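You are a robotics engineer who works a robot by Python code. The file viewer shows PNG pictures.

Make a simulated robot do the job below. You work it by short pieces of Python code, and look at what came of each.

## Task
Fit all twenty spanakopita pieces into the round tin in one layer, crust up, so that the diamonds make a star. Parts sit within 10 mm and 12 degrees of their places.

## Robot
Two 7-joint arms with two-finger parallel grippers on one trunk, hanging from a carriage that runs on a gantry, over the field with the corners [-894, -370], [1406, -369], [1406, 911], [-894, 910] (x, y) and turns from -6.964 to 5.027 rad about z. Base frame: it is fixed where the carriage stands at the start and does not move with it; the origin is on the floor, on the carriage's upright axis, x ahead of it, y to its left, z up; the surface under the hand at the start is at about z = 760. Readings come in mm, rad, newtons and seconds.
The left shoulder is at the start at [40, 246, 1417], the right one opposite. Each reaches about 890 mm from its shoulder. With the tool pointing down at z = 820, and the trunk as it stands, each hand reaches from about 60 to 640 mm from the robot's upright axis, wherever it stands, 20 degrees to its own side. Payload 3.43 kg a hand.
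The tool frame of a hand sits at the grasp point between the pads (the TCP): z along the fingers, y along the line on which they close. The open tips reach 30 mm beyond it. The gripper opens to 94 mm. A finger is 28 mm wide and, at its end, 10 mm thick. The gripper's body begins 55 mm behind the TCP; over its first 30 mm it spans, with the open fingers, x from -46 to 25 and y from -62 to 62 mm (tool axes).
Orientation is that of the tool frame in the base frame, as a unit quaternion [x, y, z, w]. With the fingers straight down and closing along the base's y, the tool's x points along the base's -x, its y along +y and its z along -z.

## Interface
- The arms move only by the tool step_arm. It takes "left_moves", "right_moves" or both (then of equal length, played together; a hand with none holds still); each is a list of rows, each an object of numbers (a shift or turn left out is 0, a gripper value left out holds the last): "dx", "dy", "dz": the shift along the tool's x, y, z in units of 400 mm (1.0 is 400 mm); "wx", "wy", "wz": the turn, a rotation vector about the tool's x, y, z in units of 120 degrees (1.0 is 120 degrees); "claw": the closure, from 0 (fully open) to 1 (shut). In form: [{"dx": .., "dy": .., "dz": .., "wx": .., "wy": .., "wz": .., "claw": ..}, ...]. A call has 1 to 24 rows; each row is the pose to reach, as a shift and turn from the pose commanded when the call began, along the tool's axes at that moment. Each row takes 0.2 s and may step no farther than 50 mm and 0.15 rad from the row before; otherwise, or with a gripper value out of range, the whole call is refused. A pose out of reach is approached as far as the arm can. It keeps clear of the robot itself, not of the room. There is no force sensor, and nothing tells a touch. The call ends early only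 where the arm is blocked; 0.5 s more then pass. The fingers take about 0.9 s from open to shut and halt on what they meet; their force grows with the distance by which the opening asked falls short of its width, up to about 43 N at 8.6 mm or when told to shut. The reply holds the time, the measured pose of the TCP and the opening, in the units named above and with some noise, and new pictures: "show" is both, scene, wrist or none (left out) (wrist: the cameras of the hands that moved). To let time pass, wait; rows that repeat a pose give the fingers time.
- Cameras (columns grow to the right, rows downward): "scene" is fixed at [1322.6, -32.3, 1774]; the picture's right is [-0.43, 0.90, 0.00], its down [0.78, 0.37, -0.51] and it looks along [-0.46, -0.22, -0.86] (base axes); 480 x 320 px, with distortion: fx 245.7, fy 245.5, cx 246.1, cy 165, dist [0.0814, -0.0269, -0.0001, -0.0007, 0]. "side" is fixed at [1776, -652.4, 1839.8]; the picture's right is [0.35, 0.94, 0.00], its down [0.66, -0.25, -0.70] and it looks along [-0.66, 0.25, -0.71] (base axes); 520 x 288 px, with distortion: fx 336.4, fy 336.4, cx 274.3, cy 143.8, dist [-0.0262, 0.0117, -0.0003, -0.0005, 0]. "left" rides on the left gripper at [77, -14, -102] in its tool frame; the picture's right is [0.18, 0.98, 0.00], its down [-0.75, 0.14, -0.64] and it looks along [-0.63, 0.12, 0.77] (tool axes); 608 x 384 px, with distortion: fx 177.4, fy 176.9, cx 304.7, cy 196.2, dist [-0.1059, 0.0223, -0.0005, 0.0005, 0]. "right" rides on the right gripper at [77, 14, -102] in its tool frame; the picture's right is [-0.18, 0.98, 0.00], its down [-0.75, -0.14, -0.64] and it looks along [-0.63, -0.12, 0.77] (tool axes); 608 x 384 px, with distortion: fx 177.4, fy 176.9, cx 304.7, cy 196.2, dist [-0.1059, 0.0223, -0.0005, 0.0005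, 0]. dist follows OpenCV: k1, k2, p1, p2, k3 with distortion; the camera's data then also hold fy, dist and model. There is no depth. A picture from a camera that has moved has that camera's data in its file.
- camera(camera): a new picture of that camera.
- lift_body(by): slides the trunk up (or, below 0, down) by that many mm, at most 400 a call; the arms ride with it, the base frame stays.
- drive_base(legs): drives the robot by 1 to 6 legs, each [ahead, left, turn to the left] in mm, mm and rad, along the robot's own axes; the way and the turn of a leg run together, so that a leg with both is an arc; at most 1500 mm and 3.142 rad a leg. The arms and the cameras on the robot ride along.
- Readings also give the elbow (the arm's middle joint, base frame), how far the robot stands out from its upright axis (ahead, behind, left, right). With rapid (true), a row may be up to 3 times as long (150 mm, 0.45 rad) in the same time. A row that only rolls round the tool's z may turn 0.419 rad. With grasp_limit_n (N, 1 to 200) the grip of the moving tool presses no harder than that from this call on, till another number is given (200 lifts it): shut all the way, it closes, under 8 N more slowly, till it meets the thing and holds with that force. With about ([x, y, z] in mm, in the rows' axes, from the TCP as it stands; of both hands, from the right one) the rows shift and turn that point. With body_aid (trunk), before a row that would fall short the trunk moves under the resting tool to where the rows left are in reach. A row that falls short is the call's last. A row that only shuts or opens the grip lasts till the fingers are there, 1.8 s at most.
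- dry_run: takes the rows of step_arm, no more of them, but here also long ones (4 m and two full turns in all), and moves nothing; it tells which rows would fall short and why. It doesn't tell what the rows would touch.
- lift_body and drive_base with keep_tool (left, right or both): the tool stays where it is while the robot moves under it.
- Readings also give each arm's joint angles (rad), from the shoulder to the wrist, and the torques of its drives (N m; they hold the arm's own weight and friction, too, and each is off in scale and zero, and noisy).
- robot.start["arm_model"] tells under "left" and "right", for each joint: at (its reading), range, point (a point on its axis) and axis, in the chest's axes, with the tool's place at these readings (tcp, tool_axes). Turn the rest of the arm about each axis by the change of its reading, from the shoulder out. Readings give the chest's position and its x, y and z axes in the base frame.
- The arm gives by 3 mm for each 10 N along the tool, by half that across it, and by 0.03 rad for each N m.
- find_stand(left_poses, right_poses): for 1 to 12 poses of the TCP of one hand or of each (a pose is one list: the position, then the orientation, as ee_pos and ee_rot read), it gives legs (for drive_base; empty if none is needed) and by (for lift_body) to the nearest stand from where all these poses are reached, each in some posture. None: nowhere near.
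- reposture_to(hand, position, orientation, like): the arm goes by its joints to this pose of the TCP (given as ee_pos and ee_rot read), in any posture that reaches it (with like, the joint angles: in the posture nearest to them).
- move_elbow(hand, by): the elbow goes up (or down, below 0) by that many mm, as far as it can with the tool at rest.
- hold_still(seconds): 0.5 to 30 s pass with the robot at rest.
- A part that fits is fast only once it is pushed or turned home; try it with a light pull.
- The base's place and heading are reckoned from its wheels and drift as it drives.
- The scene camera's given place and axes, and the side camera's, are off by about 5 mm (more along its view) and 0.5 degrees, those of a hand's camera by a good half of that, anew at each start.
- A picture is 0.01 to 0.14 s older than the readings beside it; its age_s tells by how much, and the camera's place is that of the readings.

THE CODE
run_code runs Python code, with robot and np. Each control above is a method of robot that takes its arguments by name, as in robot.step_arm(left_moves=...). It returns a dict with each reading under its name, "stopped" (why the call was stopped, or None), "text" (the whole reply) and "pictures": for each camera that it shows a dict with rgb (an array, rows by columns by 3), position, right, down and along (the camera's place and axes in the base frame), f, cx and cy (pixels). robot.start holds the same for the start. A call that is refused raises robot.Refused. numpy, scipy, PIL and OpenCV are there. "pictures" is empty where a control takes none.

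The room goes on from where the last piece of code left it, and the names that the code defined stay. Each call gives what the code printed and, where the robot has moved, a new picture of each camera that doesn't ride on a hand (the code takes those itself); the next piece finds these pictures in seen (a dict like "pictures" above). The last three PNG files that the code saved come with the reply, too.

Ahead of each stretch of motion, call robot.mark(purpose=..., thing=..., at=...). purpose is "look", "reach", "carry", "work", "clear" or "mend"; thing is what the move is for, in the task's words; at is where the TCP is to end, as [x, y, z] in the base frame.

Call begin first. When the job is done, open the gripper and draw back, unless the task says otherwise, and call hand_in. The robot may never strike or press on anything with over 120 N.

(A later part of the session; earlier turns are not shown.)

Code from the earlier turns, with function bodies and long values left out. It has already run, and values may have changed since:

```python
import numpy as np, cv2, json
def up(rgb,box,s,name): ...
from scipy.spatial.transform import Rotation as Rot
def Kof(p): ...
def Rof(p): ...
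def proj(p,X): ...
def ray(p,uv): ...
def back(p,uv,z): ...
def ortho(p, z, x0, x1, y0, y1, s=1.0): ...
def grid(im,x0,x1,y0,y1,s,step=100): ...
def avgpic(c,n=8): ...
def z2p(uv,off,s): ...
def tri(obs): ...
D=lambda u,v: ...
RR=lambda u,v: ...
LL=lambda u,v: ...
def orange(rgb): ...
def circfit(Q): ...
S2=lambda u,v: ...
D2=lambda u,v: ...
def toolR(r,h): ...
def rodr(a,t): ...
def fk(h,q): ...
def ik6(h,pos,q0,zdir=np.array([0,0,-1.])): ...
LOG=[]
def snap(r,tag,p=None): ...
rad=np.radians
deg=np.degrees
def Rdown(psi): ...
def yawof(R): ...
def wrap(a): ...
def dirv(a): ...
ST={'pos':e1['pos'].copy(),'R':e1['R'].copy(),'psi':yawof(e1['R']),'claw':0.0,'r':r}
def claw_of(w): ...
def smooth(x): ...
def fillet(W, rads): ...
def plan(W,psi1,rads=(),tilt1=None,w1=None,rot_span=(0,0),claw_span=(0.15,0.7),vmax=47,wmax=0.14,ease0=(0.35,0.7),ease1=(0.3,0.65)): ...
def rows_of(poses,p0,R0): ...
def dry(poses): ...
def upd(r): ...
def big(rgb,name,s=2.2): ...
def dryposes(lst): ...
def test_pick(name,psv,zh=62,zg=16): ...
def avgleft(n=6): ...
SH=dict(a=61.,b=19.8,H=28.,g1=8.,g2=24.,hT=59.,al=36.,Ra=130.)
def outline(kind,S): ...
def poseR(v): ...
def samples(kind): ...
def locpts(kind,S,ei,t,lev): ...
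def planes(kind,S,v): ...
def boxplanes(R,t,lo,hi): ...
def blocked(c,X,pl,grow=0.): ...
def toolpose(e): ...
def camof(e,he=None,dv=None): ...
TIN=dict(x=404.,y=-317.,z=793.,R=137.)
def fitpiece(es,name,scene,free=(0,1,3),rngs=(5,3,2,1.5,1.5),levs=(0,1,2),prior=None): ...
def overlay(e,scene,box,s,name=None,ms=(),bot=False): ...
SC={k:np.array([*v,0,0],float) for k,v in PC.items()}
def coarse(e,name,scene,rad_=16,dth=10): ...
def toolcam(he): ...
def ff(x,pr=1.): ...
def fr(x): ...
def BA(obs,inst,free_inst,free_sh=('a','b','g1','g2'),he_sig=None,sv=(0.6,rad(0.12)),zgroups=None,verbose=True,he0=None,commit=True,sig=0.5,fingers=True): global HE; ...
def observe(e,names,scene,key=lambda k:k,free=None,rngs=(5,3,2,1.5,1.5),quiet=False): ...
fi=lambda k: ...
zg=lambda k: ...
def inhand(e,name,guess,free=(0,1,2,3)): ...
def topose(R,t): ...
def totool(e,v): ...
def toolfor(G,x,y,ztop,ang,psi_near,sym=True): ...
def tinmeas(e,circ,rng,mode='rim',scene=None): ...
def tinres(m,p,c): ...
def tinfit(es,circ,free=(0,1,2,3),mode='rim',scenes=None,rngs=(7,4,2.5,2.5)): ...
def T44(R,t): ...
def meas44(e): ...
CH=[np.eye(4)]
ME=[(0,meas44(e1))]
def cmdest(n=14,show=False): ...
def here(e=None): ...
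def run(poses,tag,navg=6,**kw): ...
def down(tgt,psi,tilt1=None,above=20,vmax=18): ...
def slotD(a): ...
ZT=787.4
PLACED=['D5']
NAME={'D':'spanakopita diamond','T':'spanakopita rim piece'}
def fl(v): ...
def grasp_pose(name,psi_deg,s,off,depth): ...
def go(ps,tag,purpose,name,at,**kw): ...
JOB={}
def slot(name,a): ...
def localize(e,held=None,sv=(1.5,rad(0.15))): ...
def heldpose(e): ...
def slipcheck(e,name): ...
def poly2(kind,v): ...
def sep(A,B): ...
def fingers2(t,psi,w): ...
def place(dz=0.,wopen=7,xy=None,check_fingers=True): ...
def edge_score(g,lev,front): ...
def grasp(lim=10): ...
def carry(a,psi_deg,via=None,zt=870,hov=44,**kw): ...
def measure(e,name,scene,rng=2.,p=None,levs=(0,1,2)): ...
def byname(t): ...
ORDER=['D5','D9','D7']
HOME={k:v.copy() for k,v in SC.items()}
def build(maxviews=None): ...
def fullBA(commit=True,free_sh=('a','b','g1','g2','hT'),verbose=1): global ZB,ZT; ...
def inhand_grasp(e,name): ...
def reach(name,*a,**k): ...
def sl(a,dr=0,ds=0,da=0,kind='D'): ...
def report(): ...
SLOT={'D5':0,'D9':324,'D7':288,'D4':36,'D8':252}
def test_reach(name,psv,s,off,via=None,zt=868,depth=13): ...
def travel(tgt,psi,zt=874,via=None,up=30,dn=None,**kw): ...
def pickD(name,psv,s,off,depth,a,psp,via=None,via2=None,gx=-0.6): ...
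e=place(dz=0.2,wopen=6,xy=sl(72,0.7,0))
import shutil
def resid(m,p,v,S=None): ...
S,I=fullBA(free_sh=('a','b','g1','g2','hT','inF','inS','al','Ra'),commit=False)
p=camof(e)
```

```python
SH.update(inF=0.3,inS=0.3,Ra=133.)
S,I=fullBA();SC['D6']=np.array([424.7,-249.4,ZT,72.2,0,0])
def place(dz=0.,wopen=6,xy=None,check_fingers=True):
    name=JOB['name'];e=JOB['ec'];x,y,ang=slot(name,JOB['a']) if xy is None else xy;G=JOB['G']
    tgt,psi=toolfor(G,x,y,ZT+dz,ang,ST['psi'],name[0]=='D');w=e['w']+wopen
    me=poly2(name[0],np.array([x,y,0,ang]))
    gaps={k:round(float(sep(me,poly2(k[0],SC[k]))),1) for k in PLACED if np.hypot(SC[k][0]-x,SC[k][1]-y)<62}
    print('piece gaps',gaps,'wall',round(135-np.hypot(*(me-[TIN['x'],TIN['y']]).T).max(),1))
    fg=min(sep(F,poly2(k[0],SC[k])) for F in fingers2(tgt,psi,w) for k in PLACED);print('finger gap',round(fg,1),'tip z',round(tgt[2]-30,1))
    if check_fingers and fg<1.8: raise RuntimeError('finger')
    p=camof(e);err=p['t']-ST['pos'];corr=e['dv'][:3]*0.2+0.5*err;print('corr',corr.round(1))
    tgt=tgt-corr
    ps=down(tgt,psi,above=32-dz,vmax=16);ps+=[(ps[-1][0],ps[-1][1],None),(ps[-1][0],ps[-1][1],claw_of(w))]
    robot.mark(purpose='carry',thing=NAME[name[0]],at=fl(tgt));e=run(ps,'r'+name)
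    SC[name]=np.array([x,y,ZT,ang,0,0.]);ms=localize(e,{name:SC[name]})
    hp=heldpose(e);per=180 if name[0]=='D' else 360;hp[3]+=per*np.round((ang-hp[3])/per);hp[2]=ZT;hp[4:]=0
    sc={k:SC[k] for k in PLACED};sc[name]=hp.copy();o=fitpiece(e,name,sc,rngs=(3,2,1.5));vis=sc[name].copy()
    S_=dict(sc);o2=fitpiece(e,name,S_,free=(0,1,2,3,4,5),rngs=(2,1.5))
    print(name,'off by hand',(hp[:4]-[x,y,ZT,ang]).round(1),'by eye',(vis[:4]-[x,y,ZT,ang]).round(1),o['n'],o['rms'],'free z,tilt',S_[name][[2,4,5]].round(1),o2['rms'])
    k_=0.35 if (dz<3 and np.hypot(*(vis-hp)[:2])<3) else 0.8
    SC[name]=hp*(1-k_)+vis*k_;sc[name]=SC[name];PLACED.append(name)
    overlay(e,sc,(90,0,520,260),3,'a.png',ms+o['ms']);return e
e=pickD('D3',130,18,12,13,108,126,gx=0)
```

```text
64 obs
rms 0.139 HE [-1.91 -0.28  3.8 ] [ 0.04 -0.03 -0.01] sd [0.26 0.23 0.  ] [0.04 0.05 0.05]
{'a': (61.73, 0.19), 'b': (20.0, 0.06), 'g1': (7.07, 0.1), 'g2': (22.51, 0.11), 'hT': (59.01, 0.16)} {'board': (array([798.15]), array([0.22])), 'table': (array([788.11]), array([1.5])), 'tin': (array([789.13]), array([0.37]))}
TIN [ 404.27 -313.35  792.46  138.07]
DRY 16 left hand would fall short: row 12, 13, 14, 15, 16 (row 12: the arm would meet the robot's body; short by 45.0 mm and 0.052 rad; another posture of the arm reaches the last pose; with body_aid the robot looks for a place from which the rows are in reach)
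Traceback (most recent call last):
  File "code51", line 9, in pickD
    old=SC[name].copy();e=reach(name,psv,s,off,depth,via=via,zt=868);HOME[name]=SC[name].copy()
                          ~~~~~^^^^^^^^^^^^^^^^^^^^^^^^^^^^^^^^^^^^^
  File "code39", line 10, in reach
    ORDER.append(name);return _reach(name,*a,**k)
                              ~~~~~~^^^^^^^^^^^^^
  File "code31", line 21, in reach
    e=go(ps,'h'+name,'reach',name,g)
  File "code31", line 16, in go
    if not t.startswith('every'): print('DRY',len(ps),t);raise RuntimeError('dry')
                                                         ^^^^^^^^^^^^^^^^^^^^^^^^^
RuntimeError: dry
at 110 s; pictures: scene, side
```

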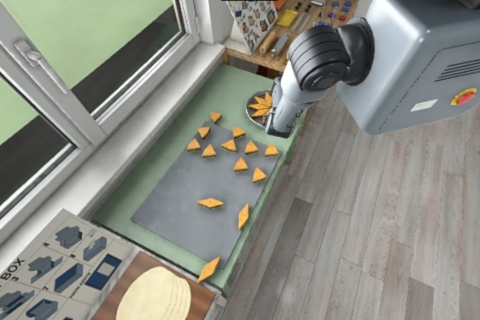

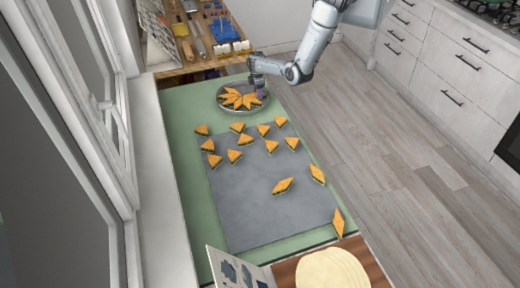

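```python
ORDER[:]=list(dict.fromkeys(ORDER))
def travel_auto(tgt,psi,zts,tail=(),**kw):
    p0=ST['pos'];mid=(p0+tgt)[:2]/2;d=(tgt-p0)[:2];n=np.array([d[1],-d[0]])/np.linalg.norm(d)
    sh=np.array(ST['r']['chest position'][:2])+np.array(ST['r']['chest axes'])[:2,:2].T@[40,246]
    if n@(mid-sh)<0: n=-n
    last=None
    for off in(0,50,100,150,200):
        for zt in zts:
            ps=travel(tgt,psi,zt=zt,via=None if off==0 else mid+n*off,**kw);t=dry(ps+list(tail))['text']
            if t.startswith('every'): print('path: bow',off,'z',zt,'rows',len(ps));return ps
            last=t
    print(last);raise RuntimeError('no path')
def reach(name,psi_deg,s,off,depth,w=62,via=None,zt=868,hover=46,**kw):
    g,psi=grasp_pose(name,psi_deg,s,off,depth);ps=travel_auto(g+[0,0,hover],psi,(zt,),tail=[(g,Rdown(psi),None)],w1=w,claw_span=(0.2,0.7),**kw)
    JOB.update(name=name,psi=deg(psi),s=s,off=off,depth=depth)
    if name not in ORDER: ORDER.append(name)
    e=go(ps,'h'+name,'reach',name,g)
    old=SC[name].copy();coarse(e,name,SC);o=fitpiece(e,name,SC);S_={name:SC[name].copy()};o2=fitpiece(e,name,S_,free=(0,1,2,3,4,5),rngs=(2,1.5))
    print(name,SC[name].round(1),'was',old[:4].round(1),o['n'],o['rms'],'| free',S_[name].round(1),o2['rms']);JOB['free']=S_[name]
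    overlay(e,{k:v for k,v in SC.items() if np.hypot(*(v[:2]-SC[name][:2]))<220},(90,0,520,260),3,'c.png',o['ms']);return e
def carry(a,psi_deg,via=None,zt=868,hov=44,xy=None,**kw):
    name=JOB['name'];x,y,ang=xy or slot(name,a);JOB['a']=a;SLOT[name]=a
    tgt,psi=toolfor(JOB['G'],x,y,ZT+hov,ang,rad(psi_deg),name[0]=='D')
    ps=travel_auto(tgt,psi,(zt,),tail=[(tgt-[0,0,hov],Rdown(psi),None)],up=26,dn=18,**kw)
    e=go(ps,'c'+name,'carry',name,tgt-[0,0,hov]);res,m=slipcheck(e,name)
    ms=localize(e,{name:heldpose(e)});JOB['ec']=e
    sc={k:SC[k] for k in PLACED};sc[name]=heldpose(e)
    overlay(e,sc,(90,0,520,260),3,'a.png',ms+[m]);return e
e=pickD('D3',130,18,12,13,108,126,gx=0)
```

```text
path: bow 100 z 868 rows 16
hD3 t 113.2 rows 16 pos [1017.1 -327.9  860.7] err [ 1.1 -0.6 -0.4] [-0.16  0.02 -0.12] w 61.7 q [-0.024, -0.152, 1.717, 1.702, -1.237, -1.518, 1.068] chest z 1430.7
D3 [1022.2 -335.9  798.1  111.5    0.     0. ] was [1023.7 -336.5  798.1  111.6] 84 0.16 | free [1022.2 -335.9  798.   111.7    0.9   -0.7] 0.14
gD3 t 116.4 rows 6 pos [1014.7 -326.1  816.1] err [0.2 0.5 1. ] [ 0.07 -0.04  0.05] w 37.5 q [-0.248, -0.134, 1.419, 1.587, -0.976, -1.3, 1.087] chest z 1430.7
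in hand [-12.05  -0.23  17.97] expected [-12.31  -0.46  17.95] yaw 18.01 top z 798.1 57 0.08
path: bow 100 z 868 rows 17
cD3 t 120.4 rows 17 pos [ 376.8 -239.7  851.6] err [ 0.2 -0.4  0.5] [ 0.14 -0.21  0.07] w 37.5 q [0.318, -0.065, -0.384, 1.126, -0.471, -1.435, 2.339] chest z 1430.9
edge shifts px {2: 2.2, 3: 0.04}
dv [-1.27  0.96 -0.35] [-0.08  0.12  0.1 ] rms 0.25 n 130 rim 55
at 120 s; pictures: scene, side, c.png, b.png, a.png
```

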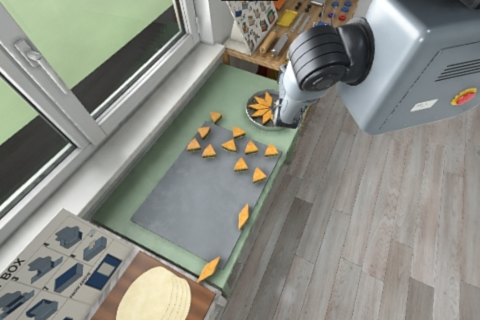

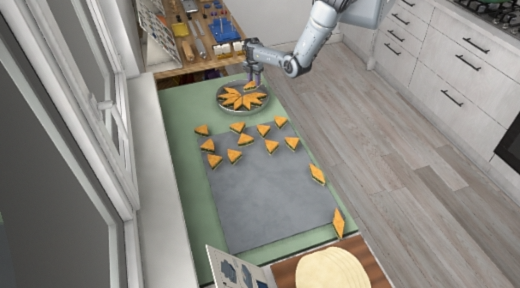

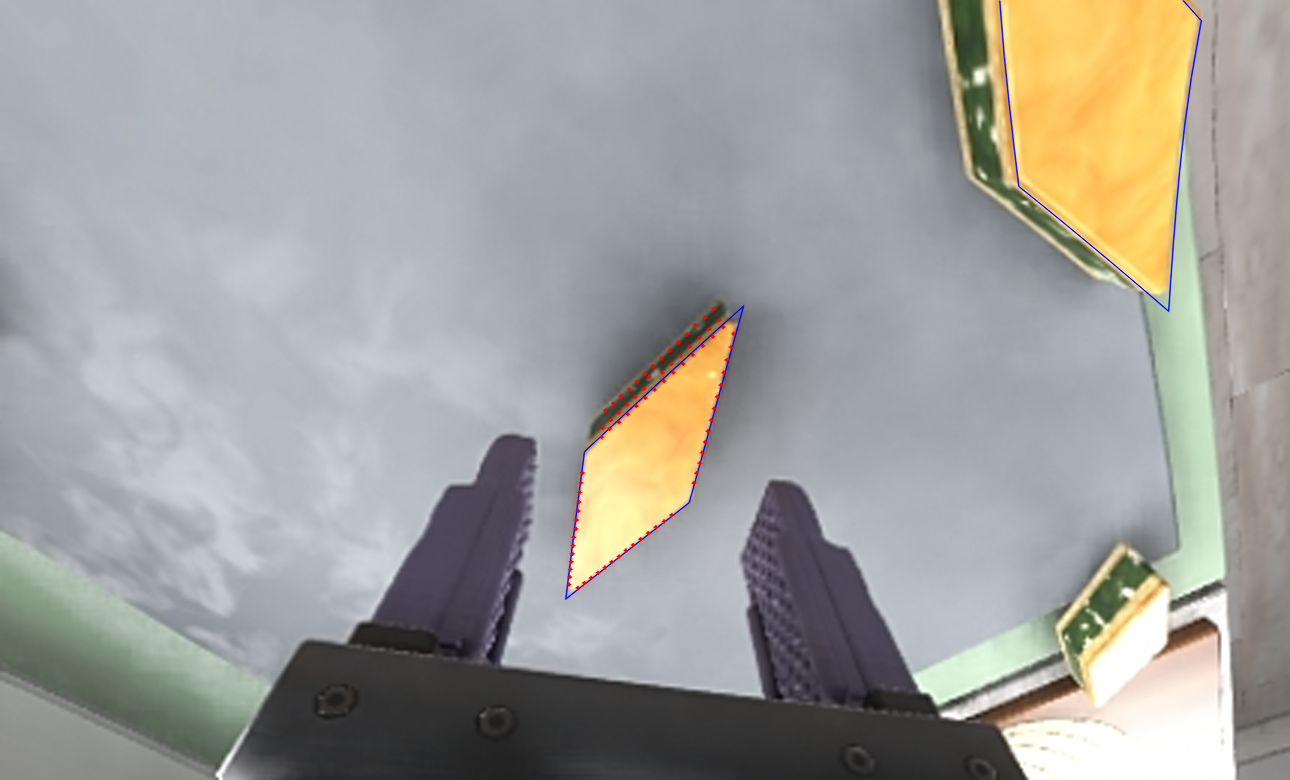

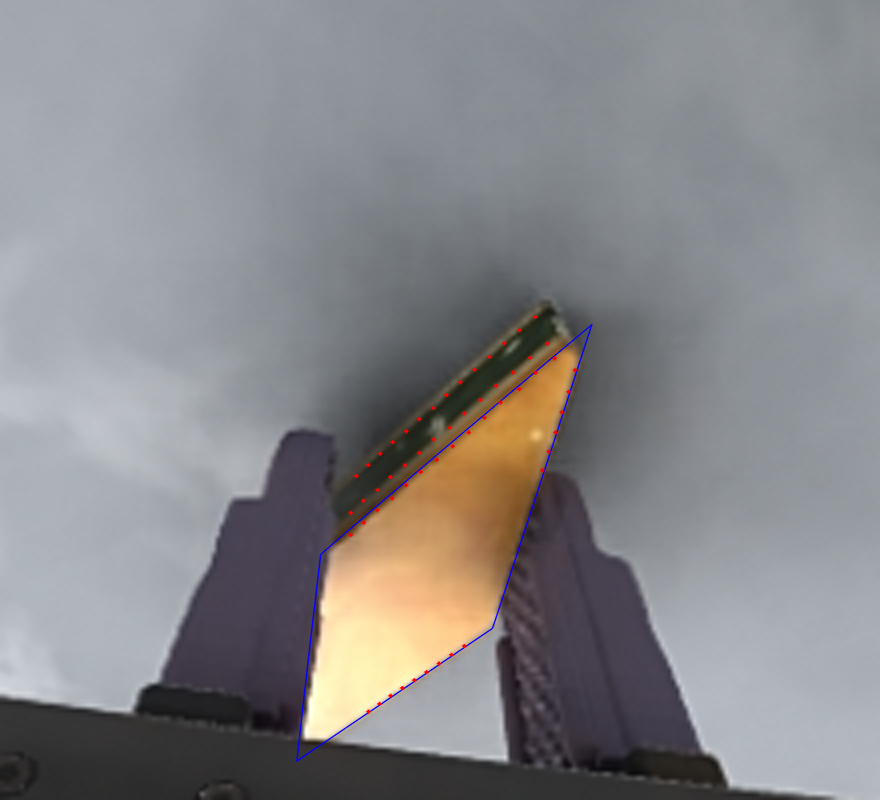

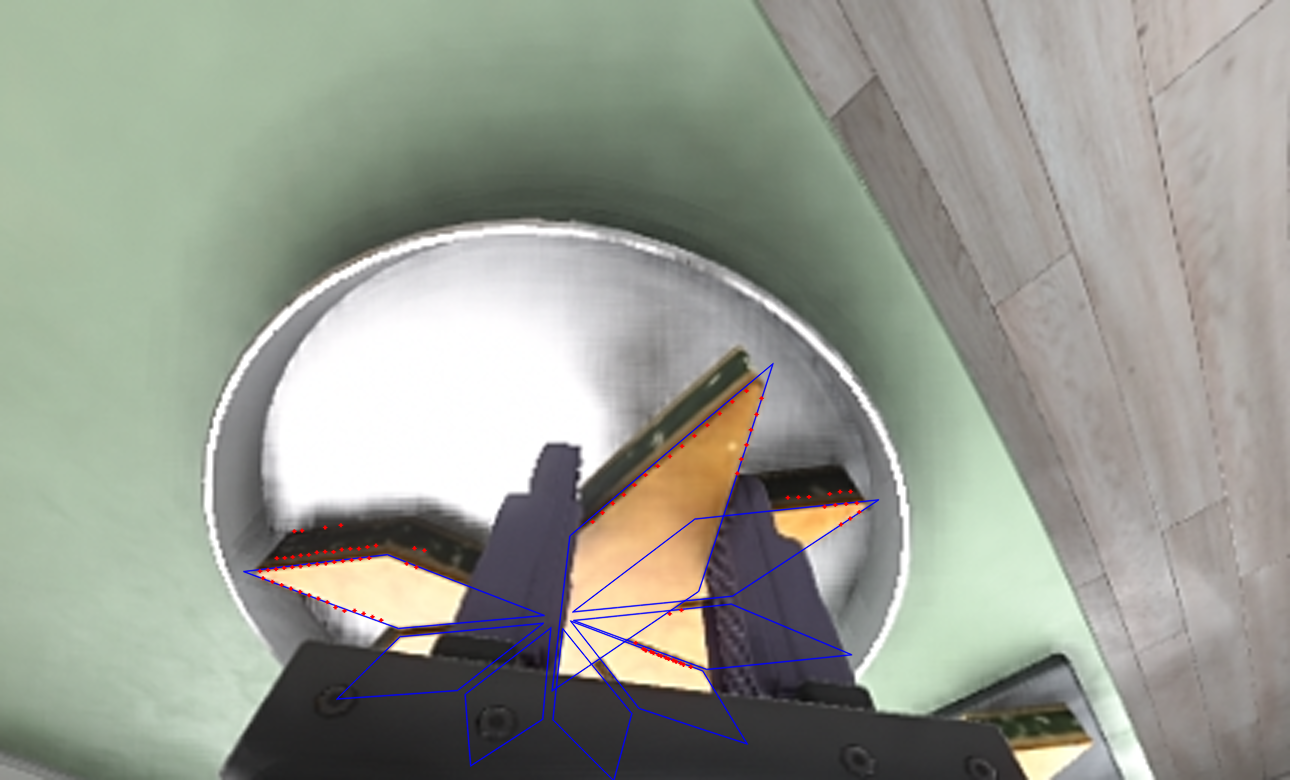

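```python
e=place(dz=0.2,xy=sl(108,0.7,-0.2));report()
es=[byname('hD7'),byname('hD4'),byname('hD3')]
o=fitpiece(es,'D2',SC,free=(0,1,2,3,4,5),rngs=(3,2,1.5));print(SC['D2'].round(1),o['n'],o['rms'])
```

```text
piece gaps {'D6': 3.2} wall 5.3
finger gap 3.1 tip z 777.3
corr [-0.8  0.5 -0. ]
rD3 t 122.3 rows 7 pos [ 377.3 -238.1  807. ] err [-0.1  0.9 -0.3] [-0.07  0.06  0.1 ] w 43.4 q [0.361, -0.054, -0.457, 0.953, -0.393, -1.279, 2.313] chest z 1430.8
dv [-0.23  0.48 -0.45] [-0.02  0.04  0.02] rms 0.14 n 104 rim 57
D3 off by hand [0.4 0.9 0.  0.1] by eye [ 0.6 -0.3  0.   0.1] 55 0.35 free z,tilt [792.5   0.5   4.1] 0.33
D5 0 r 66.1 side 0.8 turn 0.1 {'D9': 5.0, 'D4': 1.2}
D9 324 r 68.7 side -0.7 turn 0.5 {'D5': 5.0, 'D7': 4.9}
D7 288 r 70.1 side -0.9 turn 0.4 {'D9': 4.9, 'D8': 3.9}
D4 36 r 66.8 side -0.3 turn 0.8 {'D5': 1.2, 'D6': 3.9}
D8 252 r 70.7 side 0.4 turn 0.2 {'D7': 3.9, 'D10': 4.3}
D10 216 r 68.8 side 0.7 turn -0.2 {'D8': 4.3}
D6 72 r 67.1 side 0.3 turn 0.2 {'D4': 3.9, 'D3': 2.7}
D3 108 r 68.3 side -0.8 turn 0.1 {'D6': 2.7}
[1247.8 -213.5  797.2  -19.3    2.2    7.2] 211 0.41
at 122 s; pictures: scene, side, a.png
```

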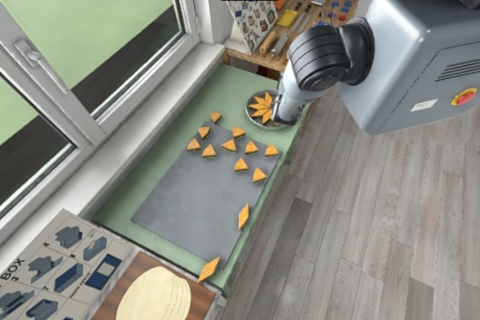

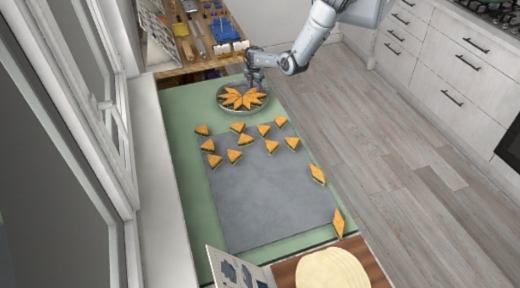

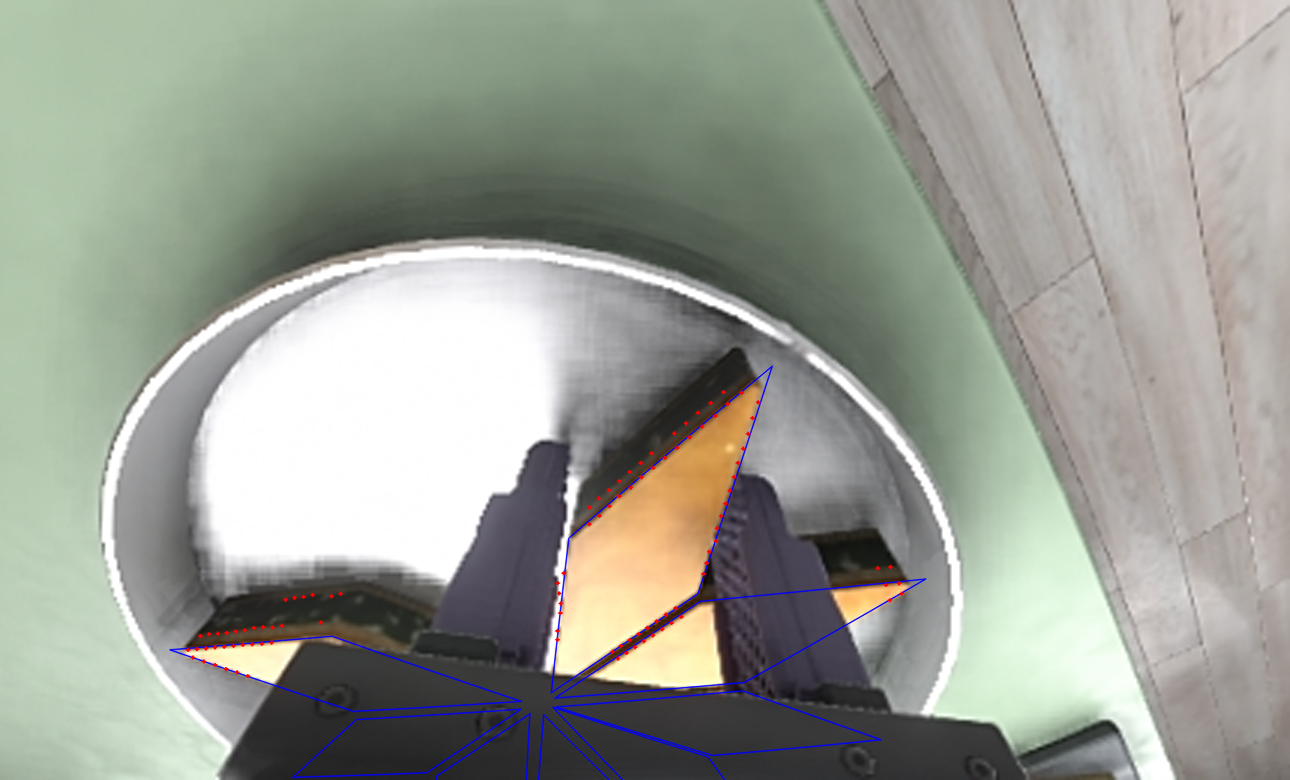

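```python
def tilted_pose(v,psi_deg,s,off,depth,h=0):
    Rt=Rot.from_rotvec([rad(v[4]),rad(v[5]),0]);psi=rad(v[3]+s);psi+=np.pi*np.round((rad(psi_deg)-psi)/np.pi)
    return v[:3]+Rt.apply(off*dirv(psi)+[0,0,30-depth+h]),psi,Rt.as_rotvec()
hv,psi,tv=tilted_pose(SC['D2'],179,18,12,13,46);g,_,_=tilted_pose(SC['D2'],179,18,12,13)
ps=travel_auto(hv,psi,(868,),tail=[(g,Rot.from_rotvec(tv).as_matrix()@Rdown(psi),None)],w1=62,claw_span=(0.2,0.7),tilt1=tv)
x,y,_=slot('D',144)
for pp,sg in((162,1),(-18,-1)):
    t_=np.array([x,y,0])+12*dirv(rad(162))
    backp=[(np.array([*(g[:2]*(1-f)+t_[:2]*f+np.array([0,-130])*np.sin(np.pi*f)),868]),Rdown(psi+(rad(pp)-psi)*f),None) for f in np.linspace(0,1,12)]+[(t_+[0,0,806],Rdown(rad(pp)),None)]
    print(pp,robot.dry_run(left_moves=rows_of(ps[1::2][:10]+[ps[-1]]+backp,ST['pos'],ST['R']))['text'][:200])
```

```text
path: bow 0 z 868 rows 21
162 left hand would fall short: row 16, 17, 18, 19 (row 16: joint 5, 7 at its end (1 is at the shoulder); short by 12.0 mm and 0.017 rad; another posture of the arm reaches the last pose; with body_aid th
-18 every row is in reach
at 122 s; pictures: scene, side
```

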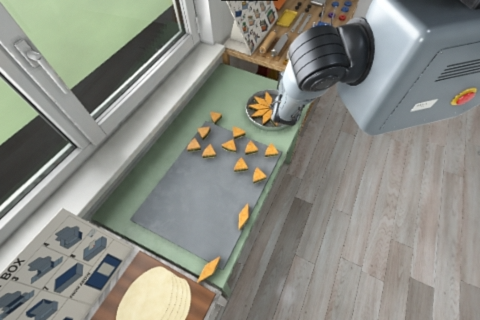

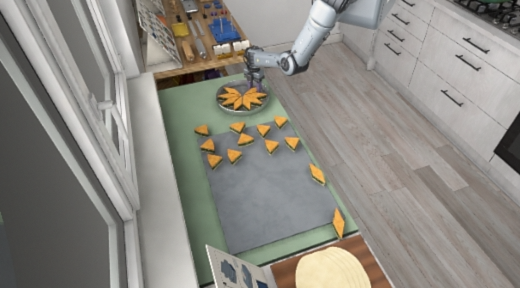

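```python
ORDER.append('D2');JOB.update(name='D2',psi=143,s=-18,off=-12,depth=13)
hv,psi,tv=tilted_pose(SC['D2'],143,-18,-12,13,46);g,_,_=tilted_pose(SC['D2'],143,-18,-12,13)
ps=travel_auto(hv,psi,(868,),tail=[(g,Rot.from_rotvec(tv).as_matrix()@Rdown(psi),None)],w1=62,claw_span=(0.2,0.7),tilt1=tv)
e=go(ps,'hD2','reach','D2',g)
S_={'D2':SC['D2'].copy()};o=fitpiece(e,'D2',S_,free=(0,1,2,3,4,5));print(S_['D2'].round(1),o['rms'])
for q in es+[e]:
    S2_={'D2':S_['D2'].copy()};o_=fitpiece(q,'D2',S2_,free=(0,1,2,3,4,5));print(q['tag'],S2_['D2'].round(1),o_['n'],o_['rms'])
overlay(e,S_,(90,0,520,260),3,'a.png',o['ms'],True)
```

```text
path: bow 0 z 868 rows 22
hD2 t 127.5 rows 22 pos [1266.  -222.3  858.4] err [0.9 0.8 0.2] [-0.04  0.03 -0.25] w 61.9 q [-0.993, 0.393, 1.121, 0.951, -1.222, -0.264, 1.627] chest z 1430.6
[1250.9 -211.   795.1  -17.4    1.2    8.6] 0.05
hD7 [1249.3 -210.9  795.6  -19.2    1.     8.2] 109 0.19
hD4 [1234.  -213.6  792.2  -15.7   -1.2    3.6] 8 0.16
hD3 [1243.5 -214.1  798.   -18.8    3.9    7. ] 87 0.34
hD2 [1250.9 -211.   795.   -17.4    1.     8.6] 56 0.05
at 127 s; pictures: scene, side, a.png
```

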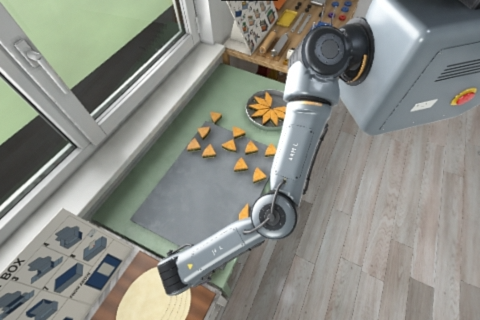

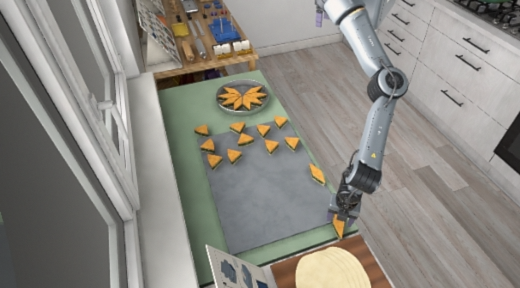

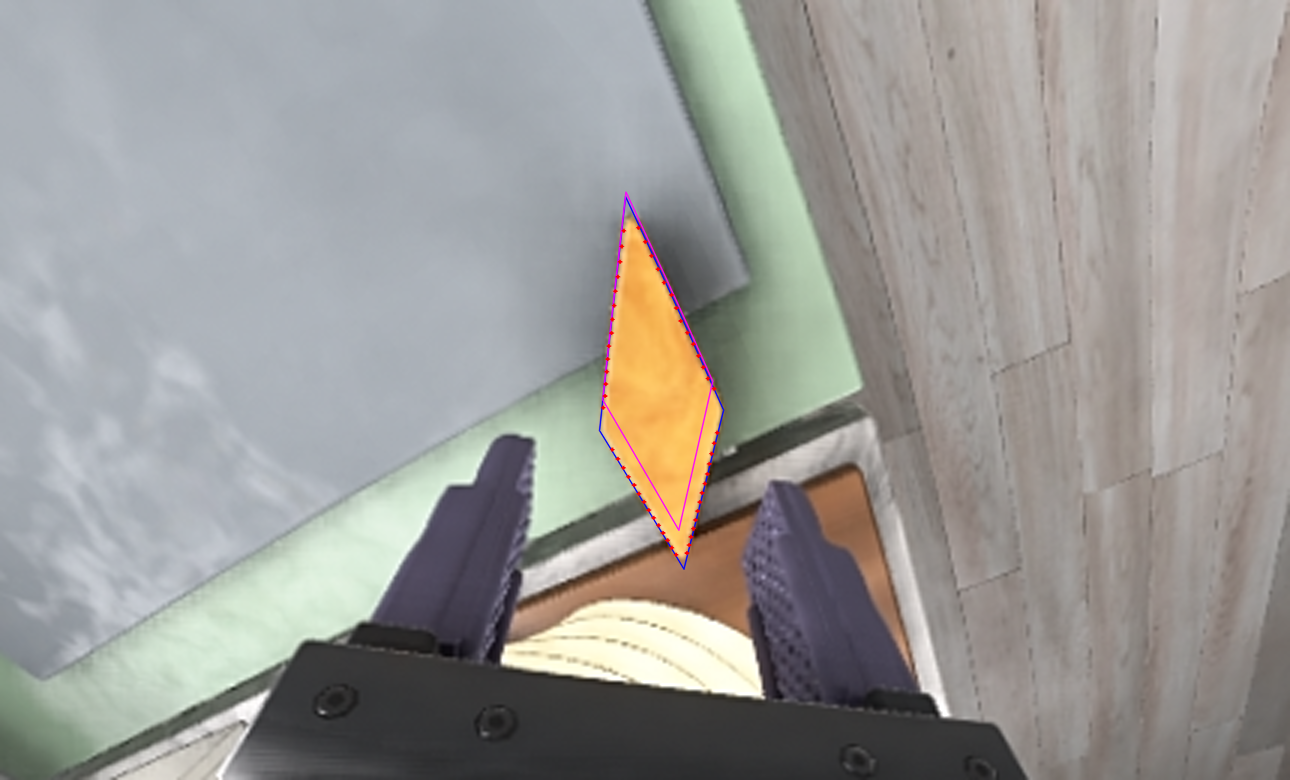

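```python
SC['D2']=np.array([1250.7,-211,795.3,-17.4,1.0,8.4]);fitpiece(e,'D2',SC);HOME['D2']=SC['D2'].copy()
g,psi,tv=tilted_pose(SC['D2'],143,-18,-12,13);m_,_,_=tilted_pose(SC['D2'],143,-18,-12,13,24)
ps=plan([m_,g],psi,rads=[(10,8)],tilt1=tv,rot_span=(0,22),vmax=19,ease0=(0.6,),ease1=(0.25,0.6));t=dry(ps)['text'];print(t);assert t.startswith('every')
ps+=[(ps[-1][0],ps[-1][1],None),(ps[-1][0],ps[-1][1],1.0)]
robot.mark(purpose='reach',thing='spanakopita diamond',at=fl(g));e=run(ps,'gD2',grasp_limit_n=10)
JOB['G']=inhand_grasp(e,'D2');JOB['eg']=e;overlay(e,{'D2':JOB['vg']},(200,40,420,240),4,'b.png',[JOB['ms_g']])
assert 36<e['w']<39
JOB['G'][1][1]=-0.3;JOB['G'][1][0]-=0.6;print(deg(JOB['G'][0][:2,2]))
e=carry(180,-18)
```

```text
every row is in reach
gD2 t 130.9 rows 7 pos [1263.3 -218.1  812.1] err [0.5 0.  1.5] [ 0.24 -0.14 -0.02] w 37.6 q [-0.888, 0.447, 1.044, 0.716, -1.126, -0.201, 1.52] chest z 1430.6
in hand [13.98 -0.13 18.81] expected [12.19 -0.3  18.6 ] yaw 162.34 top z 795.3 46 0.17
[-0.00782012  0.21626446]
path: bow 0 z 868 rows 24
cD2 t 136.4 rows 24 pos [ 325.9 -310.1  852.5] err [ 1.1 -0.3  0.6] [ 0.18 -0.11 -0.04] w 37.6 q [0.92, -0.103, -0.838, 0.25, -0.899, -0.787, 0.354] chest z 1430.9
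edge shifts px {0: -0.19, 2: -0.83, 3: -0.01}
dv [-0.93  0.26  0.48] [-0.01 -0.06  0.05] rms 0.2 n 349 rim 69
at 136 s; pictures: scene, side, b.png, a.png
```

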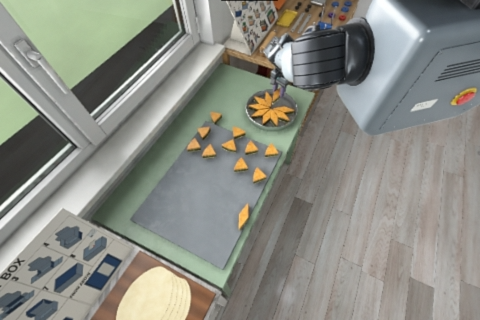

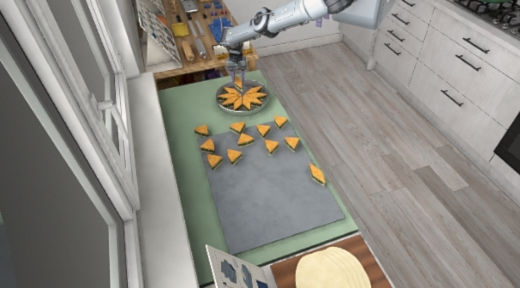

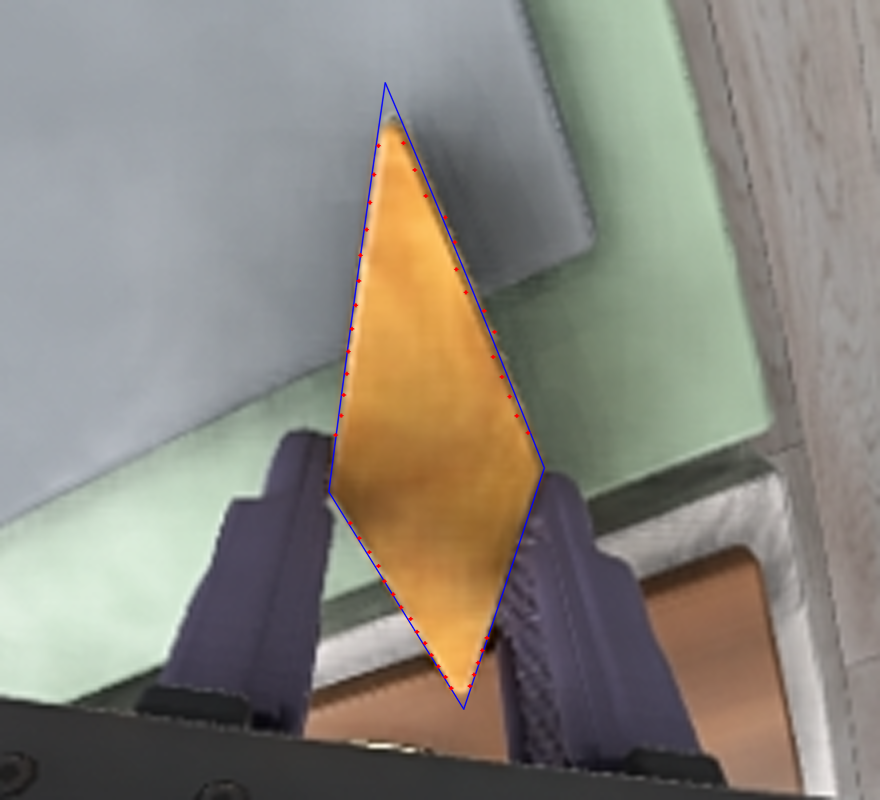

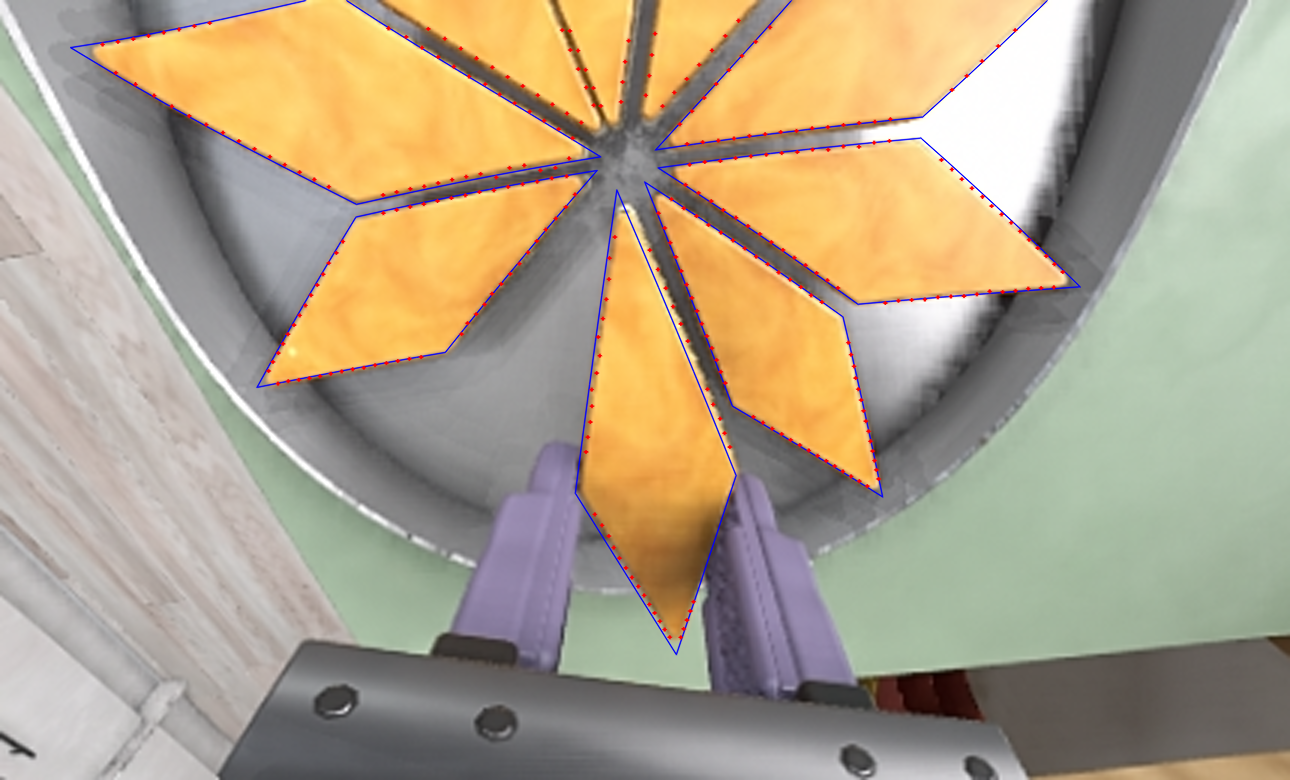

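```python
S,I=fullBA();report();localize(e,{'D2':heldpose(e)})
tgt,psi=toolfor(JOB['G'],*sl(180,0.3,0.6)[:2],ZT,180,ST['psi']);print(tgt,dry(down(tgt,psi,above=32,vmax=16))['text'])
print(ST['r']['text'])
sh=np.array(ST['r']['chest position'])+np.array(ST['r']['chest axes']).T@[40,246,0];print(sh,np.linalg.norm(tgt+[0,0,190]-sh),np.linalg.norm(ST['pos']+[0,0,190]-sh))
```

```text
74 obs
rms 0.139 HE [-2.07 -0.15  3.8 ] [ 0.04 -0.01 -0.05] sd [0.23 0.2  0.  ] [0.04 0.05 0.05]
{'a': (61.73, 0.17), 'b': (20.01, 0.05), 'g1': (7.1, 0.09), 'g2': (22.49, 0.1), 'hT': (58.97, 0.15)} {'board': (array([798.1]), array([0.21])), 'table': (array([787.95]), array([1.49])), 'tin': (array([789.07]), array([0.34]))}
TIN [ 404.48 -313.44  792.5   137.95]
D5 0 r 66.1 side 0.8 turn 0.2 {'D9': 5.0, 'D4': 1.4}
D9 324 r 68.7 side -0.7 turn 0.5 {'D5': 5.0, 'D7': 4.9}
D7 288 r 70.1 side -0.9 turn 0.5 {'D9': 4.9, 'D8': 3.8}
D4 36 r 66.7 side -0.1 turn 0.8 {'D5': 1.4, 'D6': 3.0}
D8 252 r 70.7 side 0.5 turn 0.2 {'D7': 3.8, 'D10': 4.2}
D10 216 r 68.8 side 0.8 turn -0.2 {'D8': 4.2}
D6 72 r 67.1 side -0.3 turn 0.6 {'D4': 3.0, 'D3': 3.3}
D3 108 r 68.6 side -0.9 turn 0.5 {'D6': 3.3}
dv [-0.43  0.17  0.47] [ 0.06 -0.04 -0.04] rms 0.16 n 352 rim 70
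[ 324.72051743 -310.48204025  807.8793213 ] every row is in reach
t: 136.4
left_ee_pos: [325.7, -310.7, 851.5]
left_ee_rot: [0.988, -0.154, 0.001, -0.002]
left_width: 37.6
left_joint angles: [0.92, -0.103, -0.838, 0.25, -0.899, -0.787, 0.354]
left_joint torques: [22.69, -3.42, 2.15, 5.64, 0.05, -0.04, -0.05]
left_elbow: [583.8, -235.3, 1241.7]
right_ee_pos: [313.9, 158.1, 1092.1]
right_ee_rot: [0.937, 0.349, 0.0, 0.0]
right_width: 94.3
right_joint angles: [1.337, 1.223, -1.632, 2.494, -1.463, -0.272, 2.829]
right_joint torques: [10.79, 3.23, 5.93, 2.01, -0.05, 0.09, -0.04]
right_elbow: [208.5, 419.4, 1398.9]
left joints allow a turn about the tool's z of: [3.316, -4.189]
trunk travel left (down, up): [-583.0, 198.0]
robot x, y, heading: [703.8, 114.4, -2.429]
stands out: [620.0, 94.0, 310.0, 618.0]
chest position: [703.9, 116.9, 1430.9]
chest axes: [[-0.756, -0.6546, -0.0001], [0.6546, -0.756, 0.0], [-0.0001, 0.0, 1.0]]
[ 834.6916  -95.26   1430.896 ] 702.7762629006847 676.116208363681
at 136 s; pictures: scene, side
```

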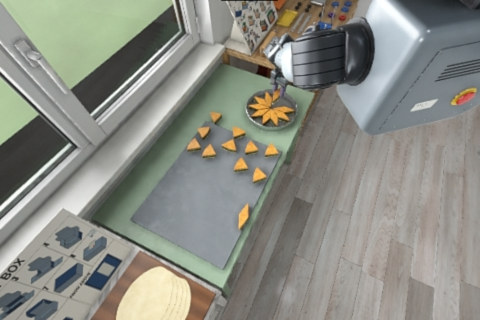

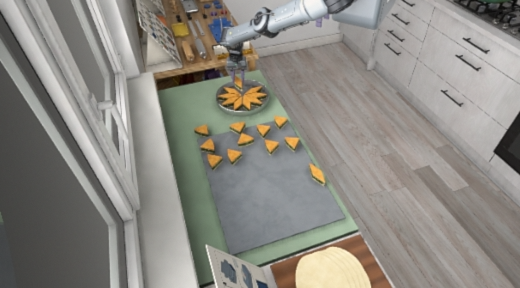

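```python
tg=[(*SC[k][:2],822) for k in SC if k[0]=='T' and k!='T10']+[(584,-561,808),(1016,-186,820)]+[(404+105*np.cos(a),-313+105*np.sin(a),822) for a in rad([18,90,162,234,306])]
for k in SC:
    if k[0]=='T': print(k,SC[k].round(1))
for hd in(-139,-120):
  for sx,sy in((680,-40),(700,-10),(660,-20),(720,-50)):
        Rz=rodr([0,0,1],np.radians(hd));c=np.array([sx,sy,1431])-Rz@np.array([40,246,0])
        out=[ik6('left',Rz.T@(np.array(t)-c),np.array([0.1,0.1,0.2,1.5,0.2,-1.5,0])) for t in tg]
        print(hd,sx,sy,c.round(),'maxreach',round(max(np.linalg.norm(np.array(t)+[0,0,190]-[sx,sy,1431]) for t in tg)),[round(float(o[2]),2) for o in out])
```

```text
T1 [ 662.4 -208.3  798.1   88.8    0.     0. ]
T2 [ 813.8 -208.7  798.1  102.     0.     0. ]
T3 [ 691.7 -302.9  798.1   94.4    0.     0. ]
T4 [ 800.7 -304.4  798.1   88.5    0.     0. ]
T5 [ 631.4 -402.9  798.1   -3.1    0.     0. ]
T6 [ 725.  -399.   798.2  181.     0.     0. ]
T7 [ 799.6 -473.8  798.1   88.5    0.     0. ]
T8 [ 797.6 -559.2  798.1   91.3    0.     0. ]
T9 [ 705.3 -556.4  798.2  -90.3    0.     0. ]
T10 [ 584.  -561.   786.2  137.     0.     0. ]
-139 680 -40 [ 549.  172. 1431.] maxreach 684 [0.38, 0.14, 0.25, 0.17, 0.49, 0.33, 0.57, 0.63, 0.74, 0.6, 0.47, 0.33, 0.55, 0.54, 0.55, 0.62]
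-139 700 -10 [ 569.  202. 1431.] maxreach 710 [0.35, 0.08, 0.37, 0.21, 0.59, 0.46, 0.64, 0.39, 0.54, 0.15, 0.45, 0.46, 0.54, 0.53, 0.58, 0.65]
-139 660 -20 [ 529.  192. 1431.] maxreach 697 [0.35, 0.2, 0.2, 0.25, 0.46, 0.39, 0.67, 0.41, 0.63, 0.4, 0.53, 0.33, 0.55, 0.56, 0.57, 0.55]
-139 720 -50 [ 589.  162. 1431.] maxreach 683 [0.21, 0.1, 0.42, 0.09, 0.43, 0.35, 0.56, 0.74, 0.71, 0.58, 0.38, 0.44, 0.54, 0.46, 0.58, 0.54]
-120 680 -40 [ 487.  118. 1431.] maxreach 684 [0.39, 0.09, 0.33, 0.24, 0.52, 0.5, 0.5, 0.6, 0.74, 0.53, 0.44, 0.5, 0.57, 0.41, 0.46, 0.58]
-120 700 -10 [ 507.  148. 1431.] maxreach 710 [0.24, 0.25, 0.47, 0.27, 0.6, 0.49, 0.64, 0.39, 0.52, 0.15, 0.41, 0.55, 0.51, 0.4, 0.42, 0.52]
-120 660 -20 [ 467.  138. 1431.] maxreach 697 [0.43, 0.04, 0.29, 0.22, 0.45, 0.45, 0.57, 0.41, 0.59, 0.4, 0.51, 0.47, 0.55, 0.45, 0.5, 0.55]
-120 720 -50 [ 527.  108. 1431.] maxreach 683 [0.56, 0.35, 0.35, 0.35, 0.47, 0.49, 0.52, 0.72, 0.72, 0.53, 0.33, 0.53, 0.52, 0.36, 0.41, 0.56]
at 136 s; pictures: none, as the robot has not moved
```

```python
x0,y0,h0=ST['r']['robot x, y, heading'];th=rad(-120)-h0;d=rodr([0,0,1],-h0)[:2,:2]@np.array([517-x0,108-y0])
V=np.array([[np.sin(th),-(1-np.cos(th))],[1-np.cos(th),np.sin(th)]])/th;leg=np.linalg.solve(V,d);print(leg,th)
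robot.mark(purpose='carry',thing='spanakopita diamond',at=fl(tgt))
r=robot.drive_base(legs=[[float(leg[0]),float(leg[1]),float(th)]],keep_tool='left');print(r['text']);upd(r)
e=dict(tag='cD2',p=avgleft(8),pos=np.array(r['left_ee_pos']),R=toolR(r,'left'),w=r['left_width'],q=r['left_joint angles'],chest=r['chest position'])
slipcheck(e,'D2');overlay(e,{**{k:SC[k] for k in PLACED},'D2':heldpose(e)},(90,0,520,260),3,'a.png')
```

```text
[ 124.54744015 -140.53794732] 0.33460489760680456
t: 140.9
left_ee_pos: [325.2, -310.9, 851.5]
left_ee_rot: [0.988, -0.154, 0.002, -0.004]
left_width: 37.6
left_joint angles: [0.682, 0.115, -1.004, 0.969, -1.22, -0.901, 0.628]
left_joint torques: [19.42, -2.97, 4.64, 6.37, 0.0, -0.13, -0.08]
left_elbow: [607.9, -247.8, 1178.5]
right_ee_pos: [135.1, 22.6, 1092.2]
right_ee_rot: [0.866, 0.5, -0.001, 0.0]
right_width: 94.3
right_joint angles: [1.337, 1.223, -1.632, 2.494, -1.463, -0.272, 2.829]
right_joint torques: [10.47, 2.94, 5.98, 2.08, -0.07, 0.06, 0.0]
right_elbow: [-52.0, 230.5, 1394.5]
trunk travel left (down, up): [-583.0, 198.0]
robot x, y, heading: [517.8, 110.7, -2.093]
stands out: [543.0, 94.0, 344.0, 618.0]
chest position: [517.4, 110.1, 1430.6]
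chest axes: [[-0.5005, -0.8657, 0.0], [0.8657, -0.5005, 0.0001], [-0.0001, 0.0001, 1.0]]
edge shifts px {0: -0.2, 2: -0.85, 3: -0.0}
at 141 s; pictures: scene, side, a.png
```

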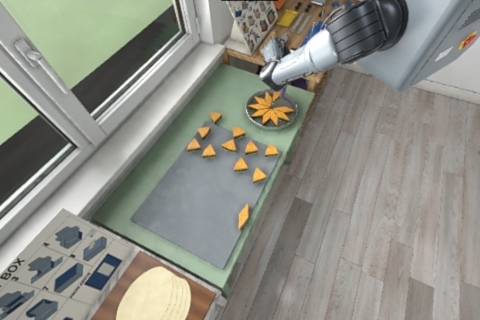

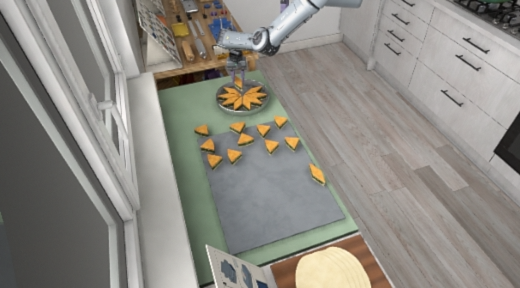

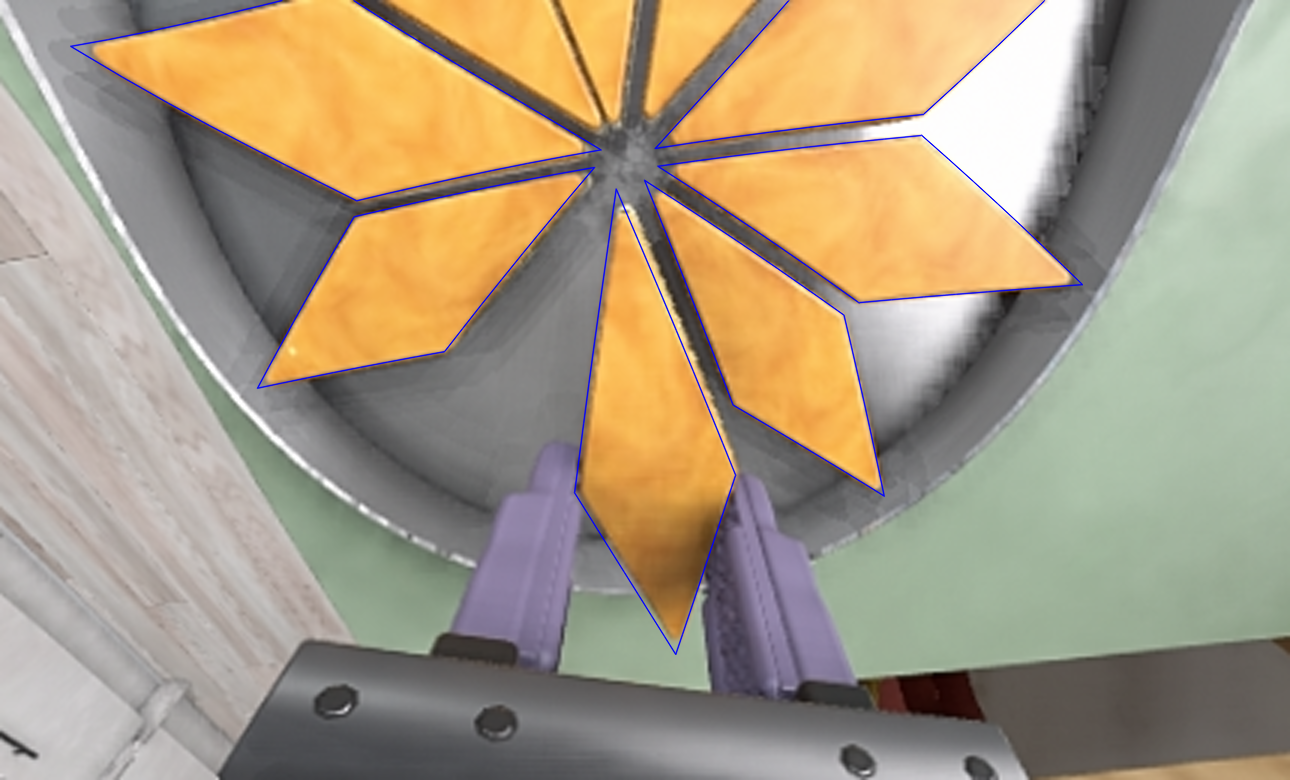

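```python
localize(e,{'D2':heldpose(e)},sv=(3,rad(0.3)));print(meas44(e)[:3,3].round(1),cmdest()[:3,3].round(1))
T0=cmdest();CH[:]=[np.eye(4)];ME[:]=[(0,T0),(0,meas44(e))];here()
LOG.append(e);JOB['ec']=e
e=place(dz=0.2,xy=sl(180,0.3,0.6));report()
```

```text
dv [ 0.05  0.15 -0.44] [ 0.03 -0.04 -0.02] rms 0.16 n 348 rim 70
[ 324.9 -309.9  852.7] [ 324.9 -309.8  852. ]
piece gaps {'D10': 4.3} wall 5.7
finger gap 3.4 tip z 778.1
corr [ 0.   0.1 -0.1]
rD2 t 142.7 rows 7 pos [ 324.2 -310.7  808.2] err [-0.5 -0.2  0. ] [ 0.35 -0.26 -0.11] w 43.4 q [0.679, 0.072, -1.073, 0.805, -1.028, -0.822, 0.468] chest z 1430.5
dv [ 0.31  0.09 -0.11] [ 0.04 -0.01 -0.05] rms 0.19 n 270 rim 42
D2 off by hand [-0.1 -0.1  0.  -0.2] by eye [-0.2 -0.6  0.  -0.2] 56 0.18 free z,tilt [789.8  -0.7  -0.4] 0.17
D5 0 r 66.1 side 0.8 turn 0.2 {'D9': 5.0, 'D4': 1.4}
D9 324 r 68.7 side -0.7 turn 0.5 {'D5': 5.0, 'D7': 4.9}
D7 288 r 70.1 side -0.9 turn 0.5 {'D9': 4.9, 'D8': 3.8}
D4 36 r 66.7 side -0.1 turn 0.8 {'D5': 1.4, 'D6': 3.0}
D8 252 r 70.7 side 0.5 turn 0.2 {'D7': 3.8, 'D10': 4.2}
D10 216 r 68.8 side 0.8 turn -0.2 {'D8': 4.2, 'D2': 4.0}
D6 72 r 67.1 side -0.3 turn 0.6 {'D4': 3.0, 'D3': 3.3}
D3 108 r 68.6 side -0.9 turn 0.5 {'D6': 3.3}
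D2 180 r 67.8 side 0.9 turn -0.2 {'D10': 4.0}
at 143 s; pictures: scene, side, a.png
```

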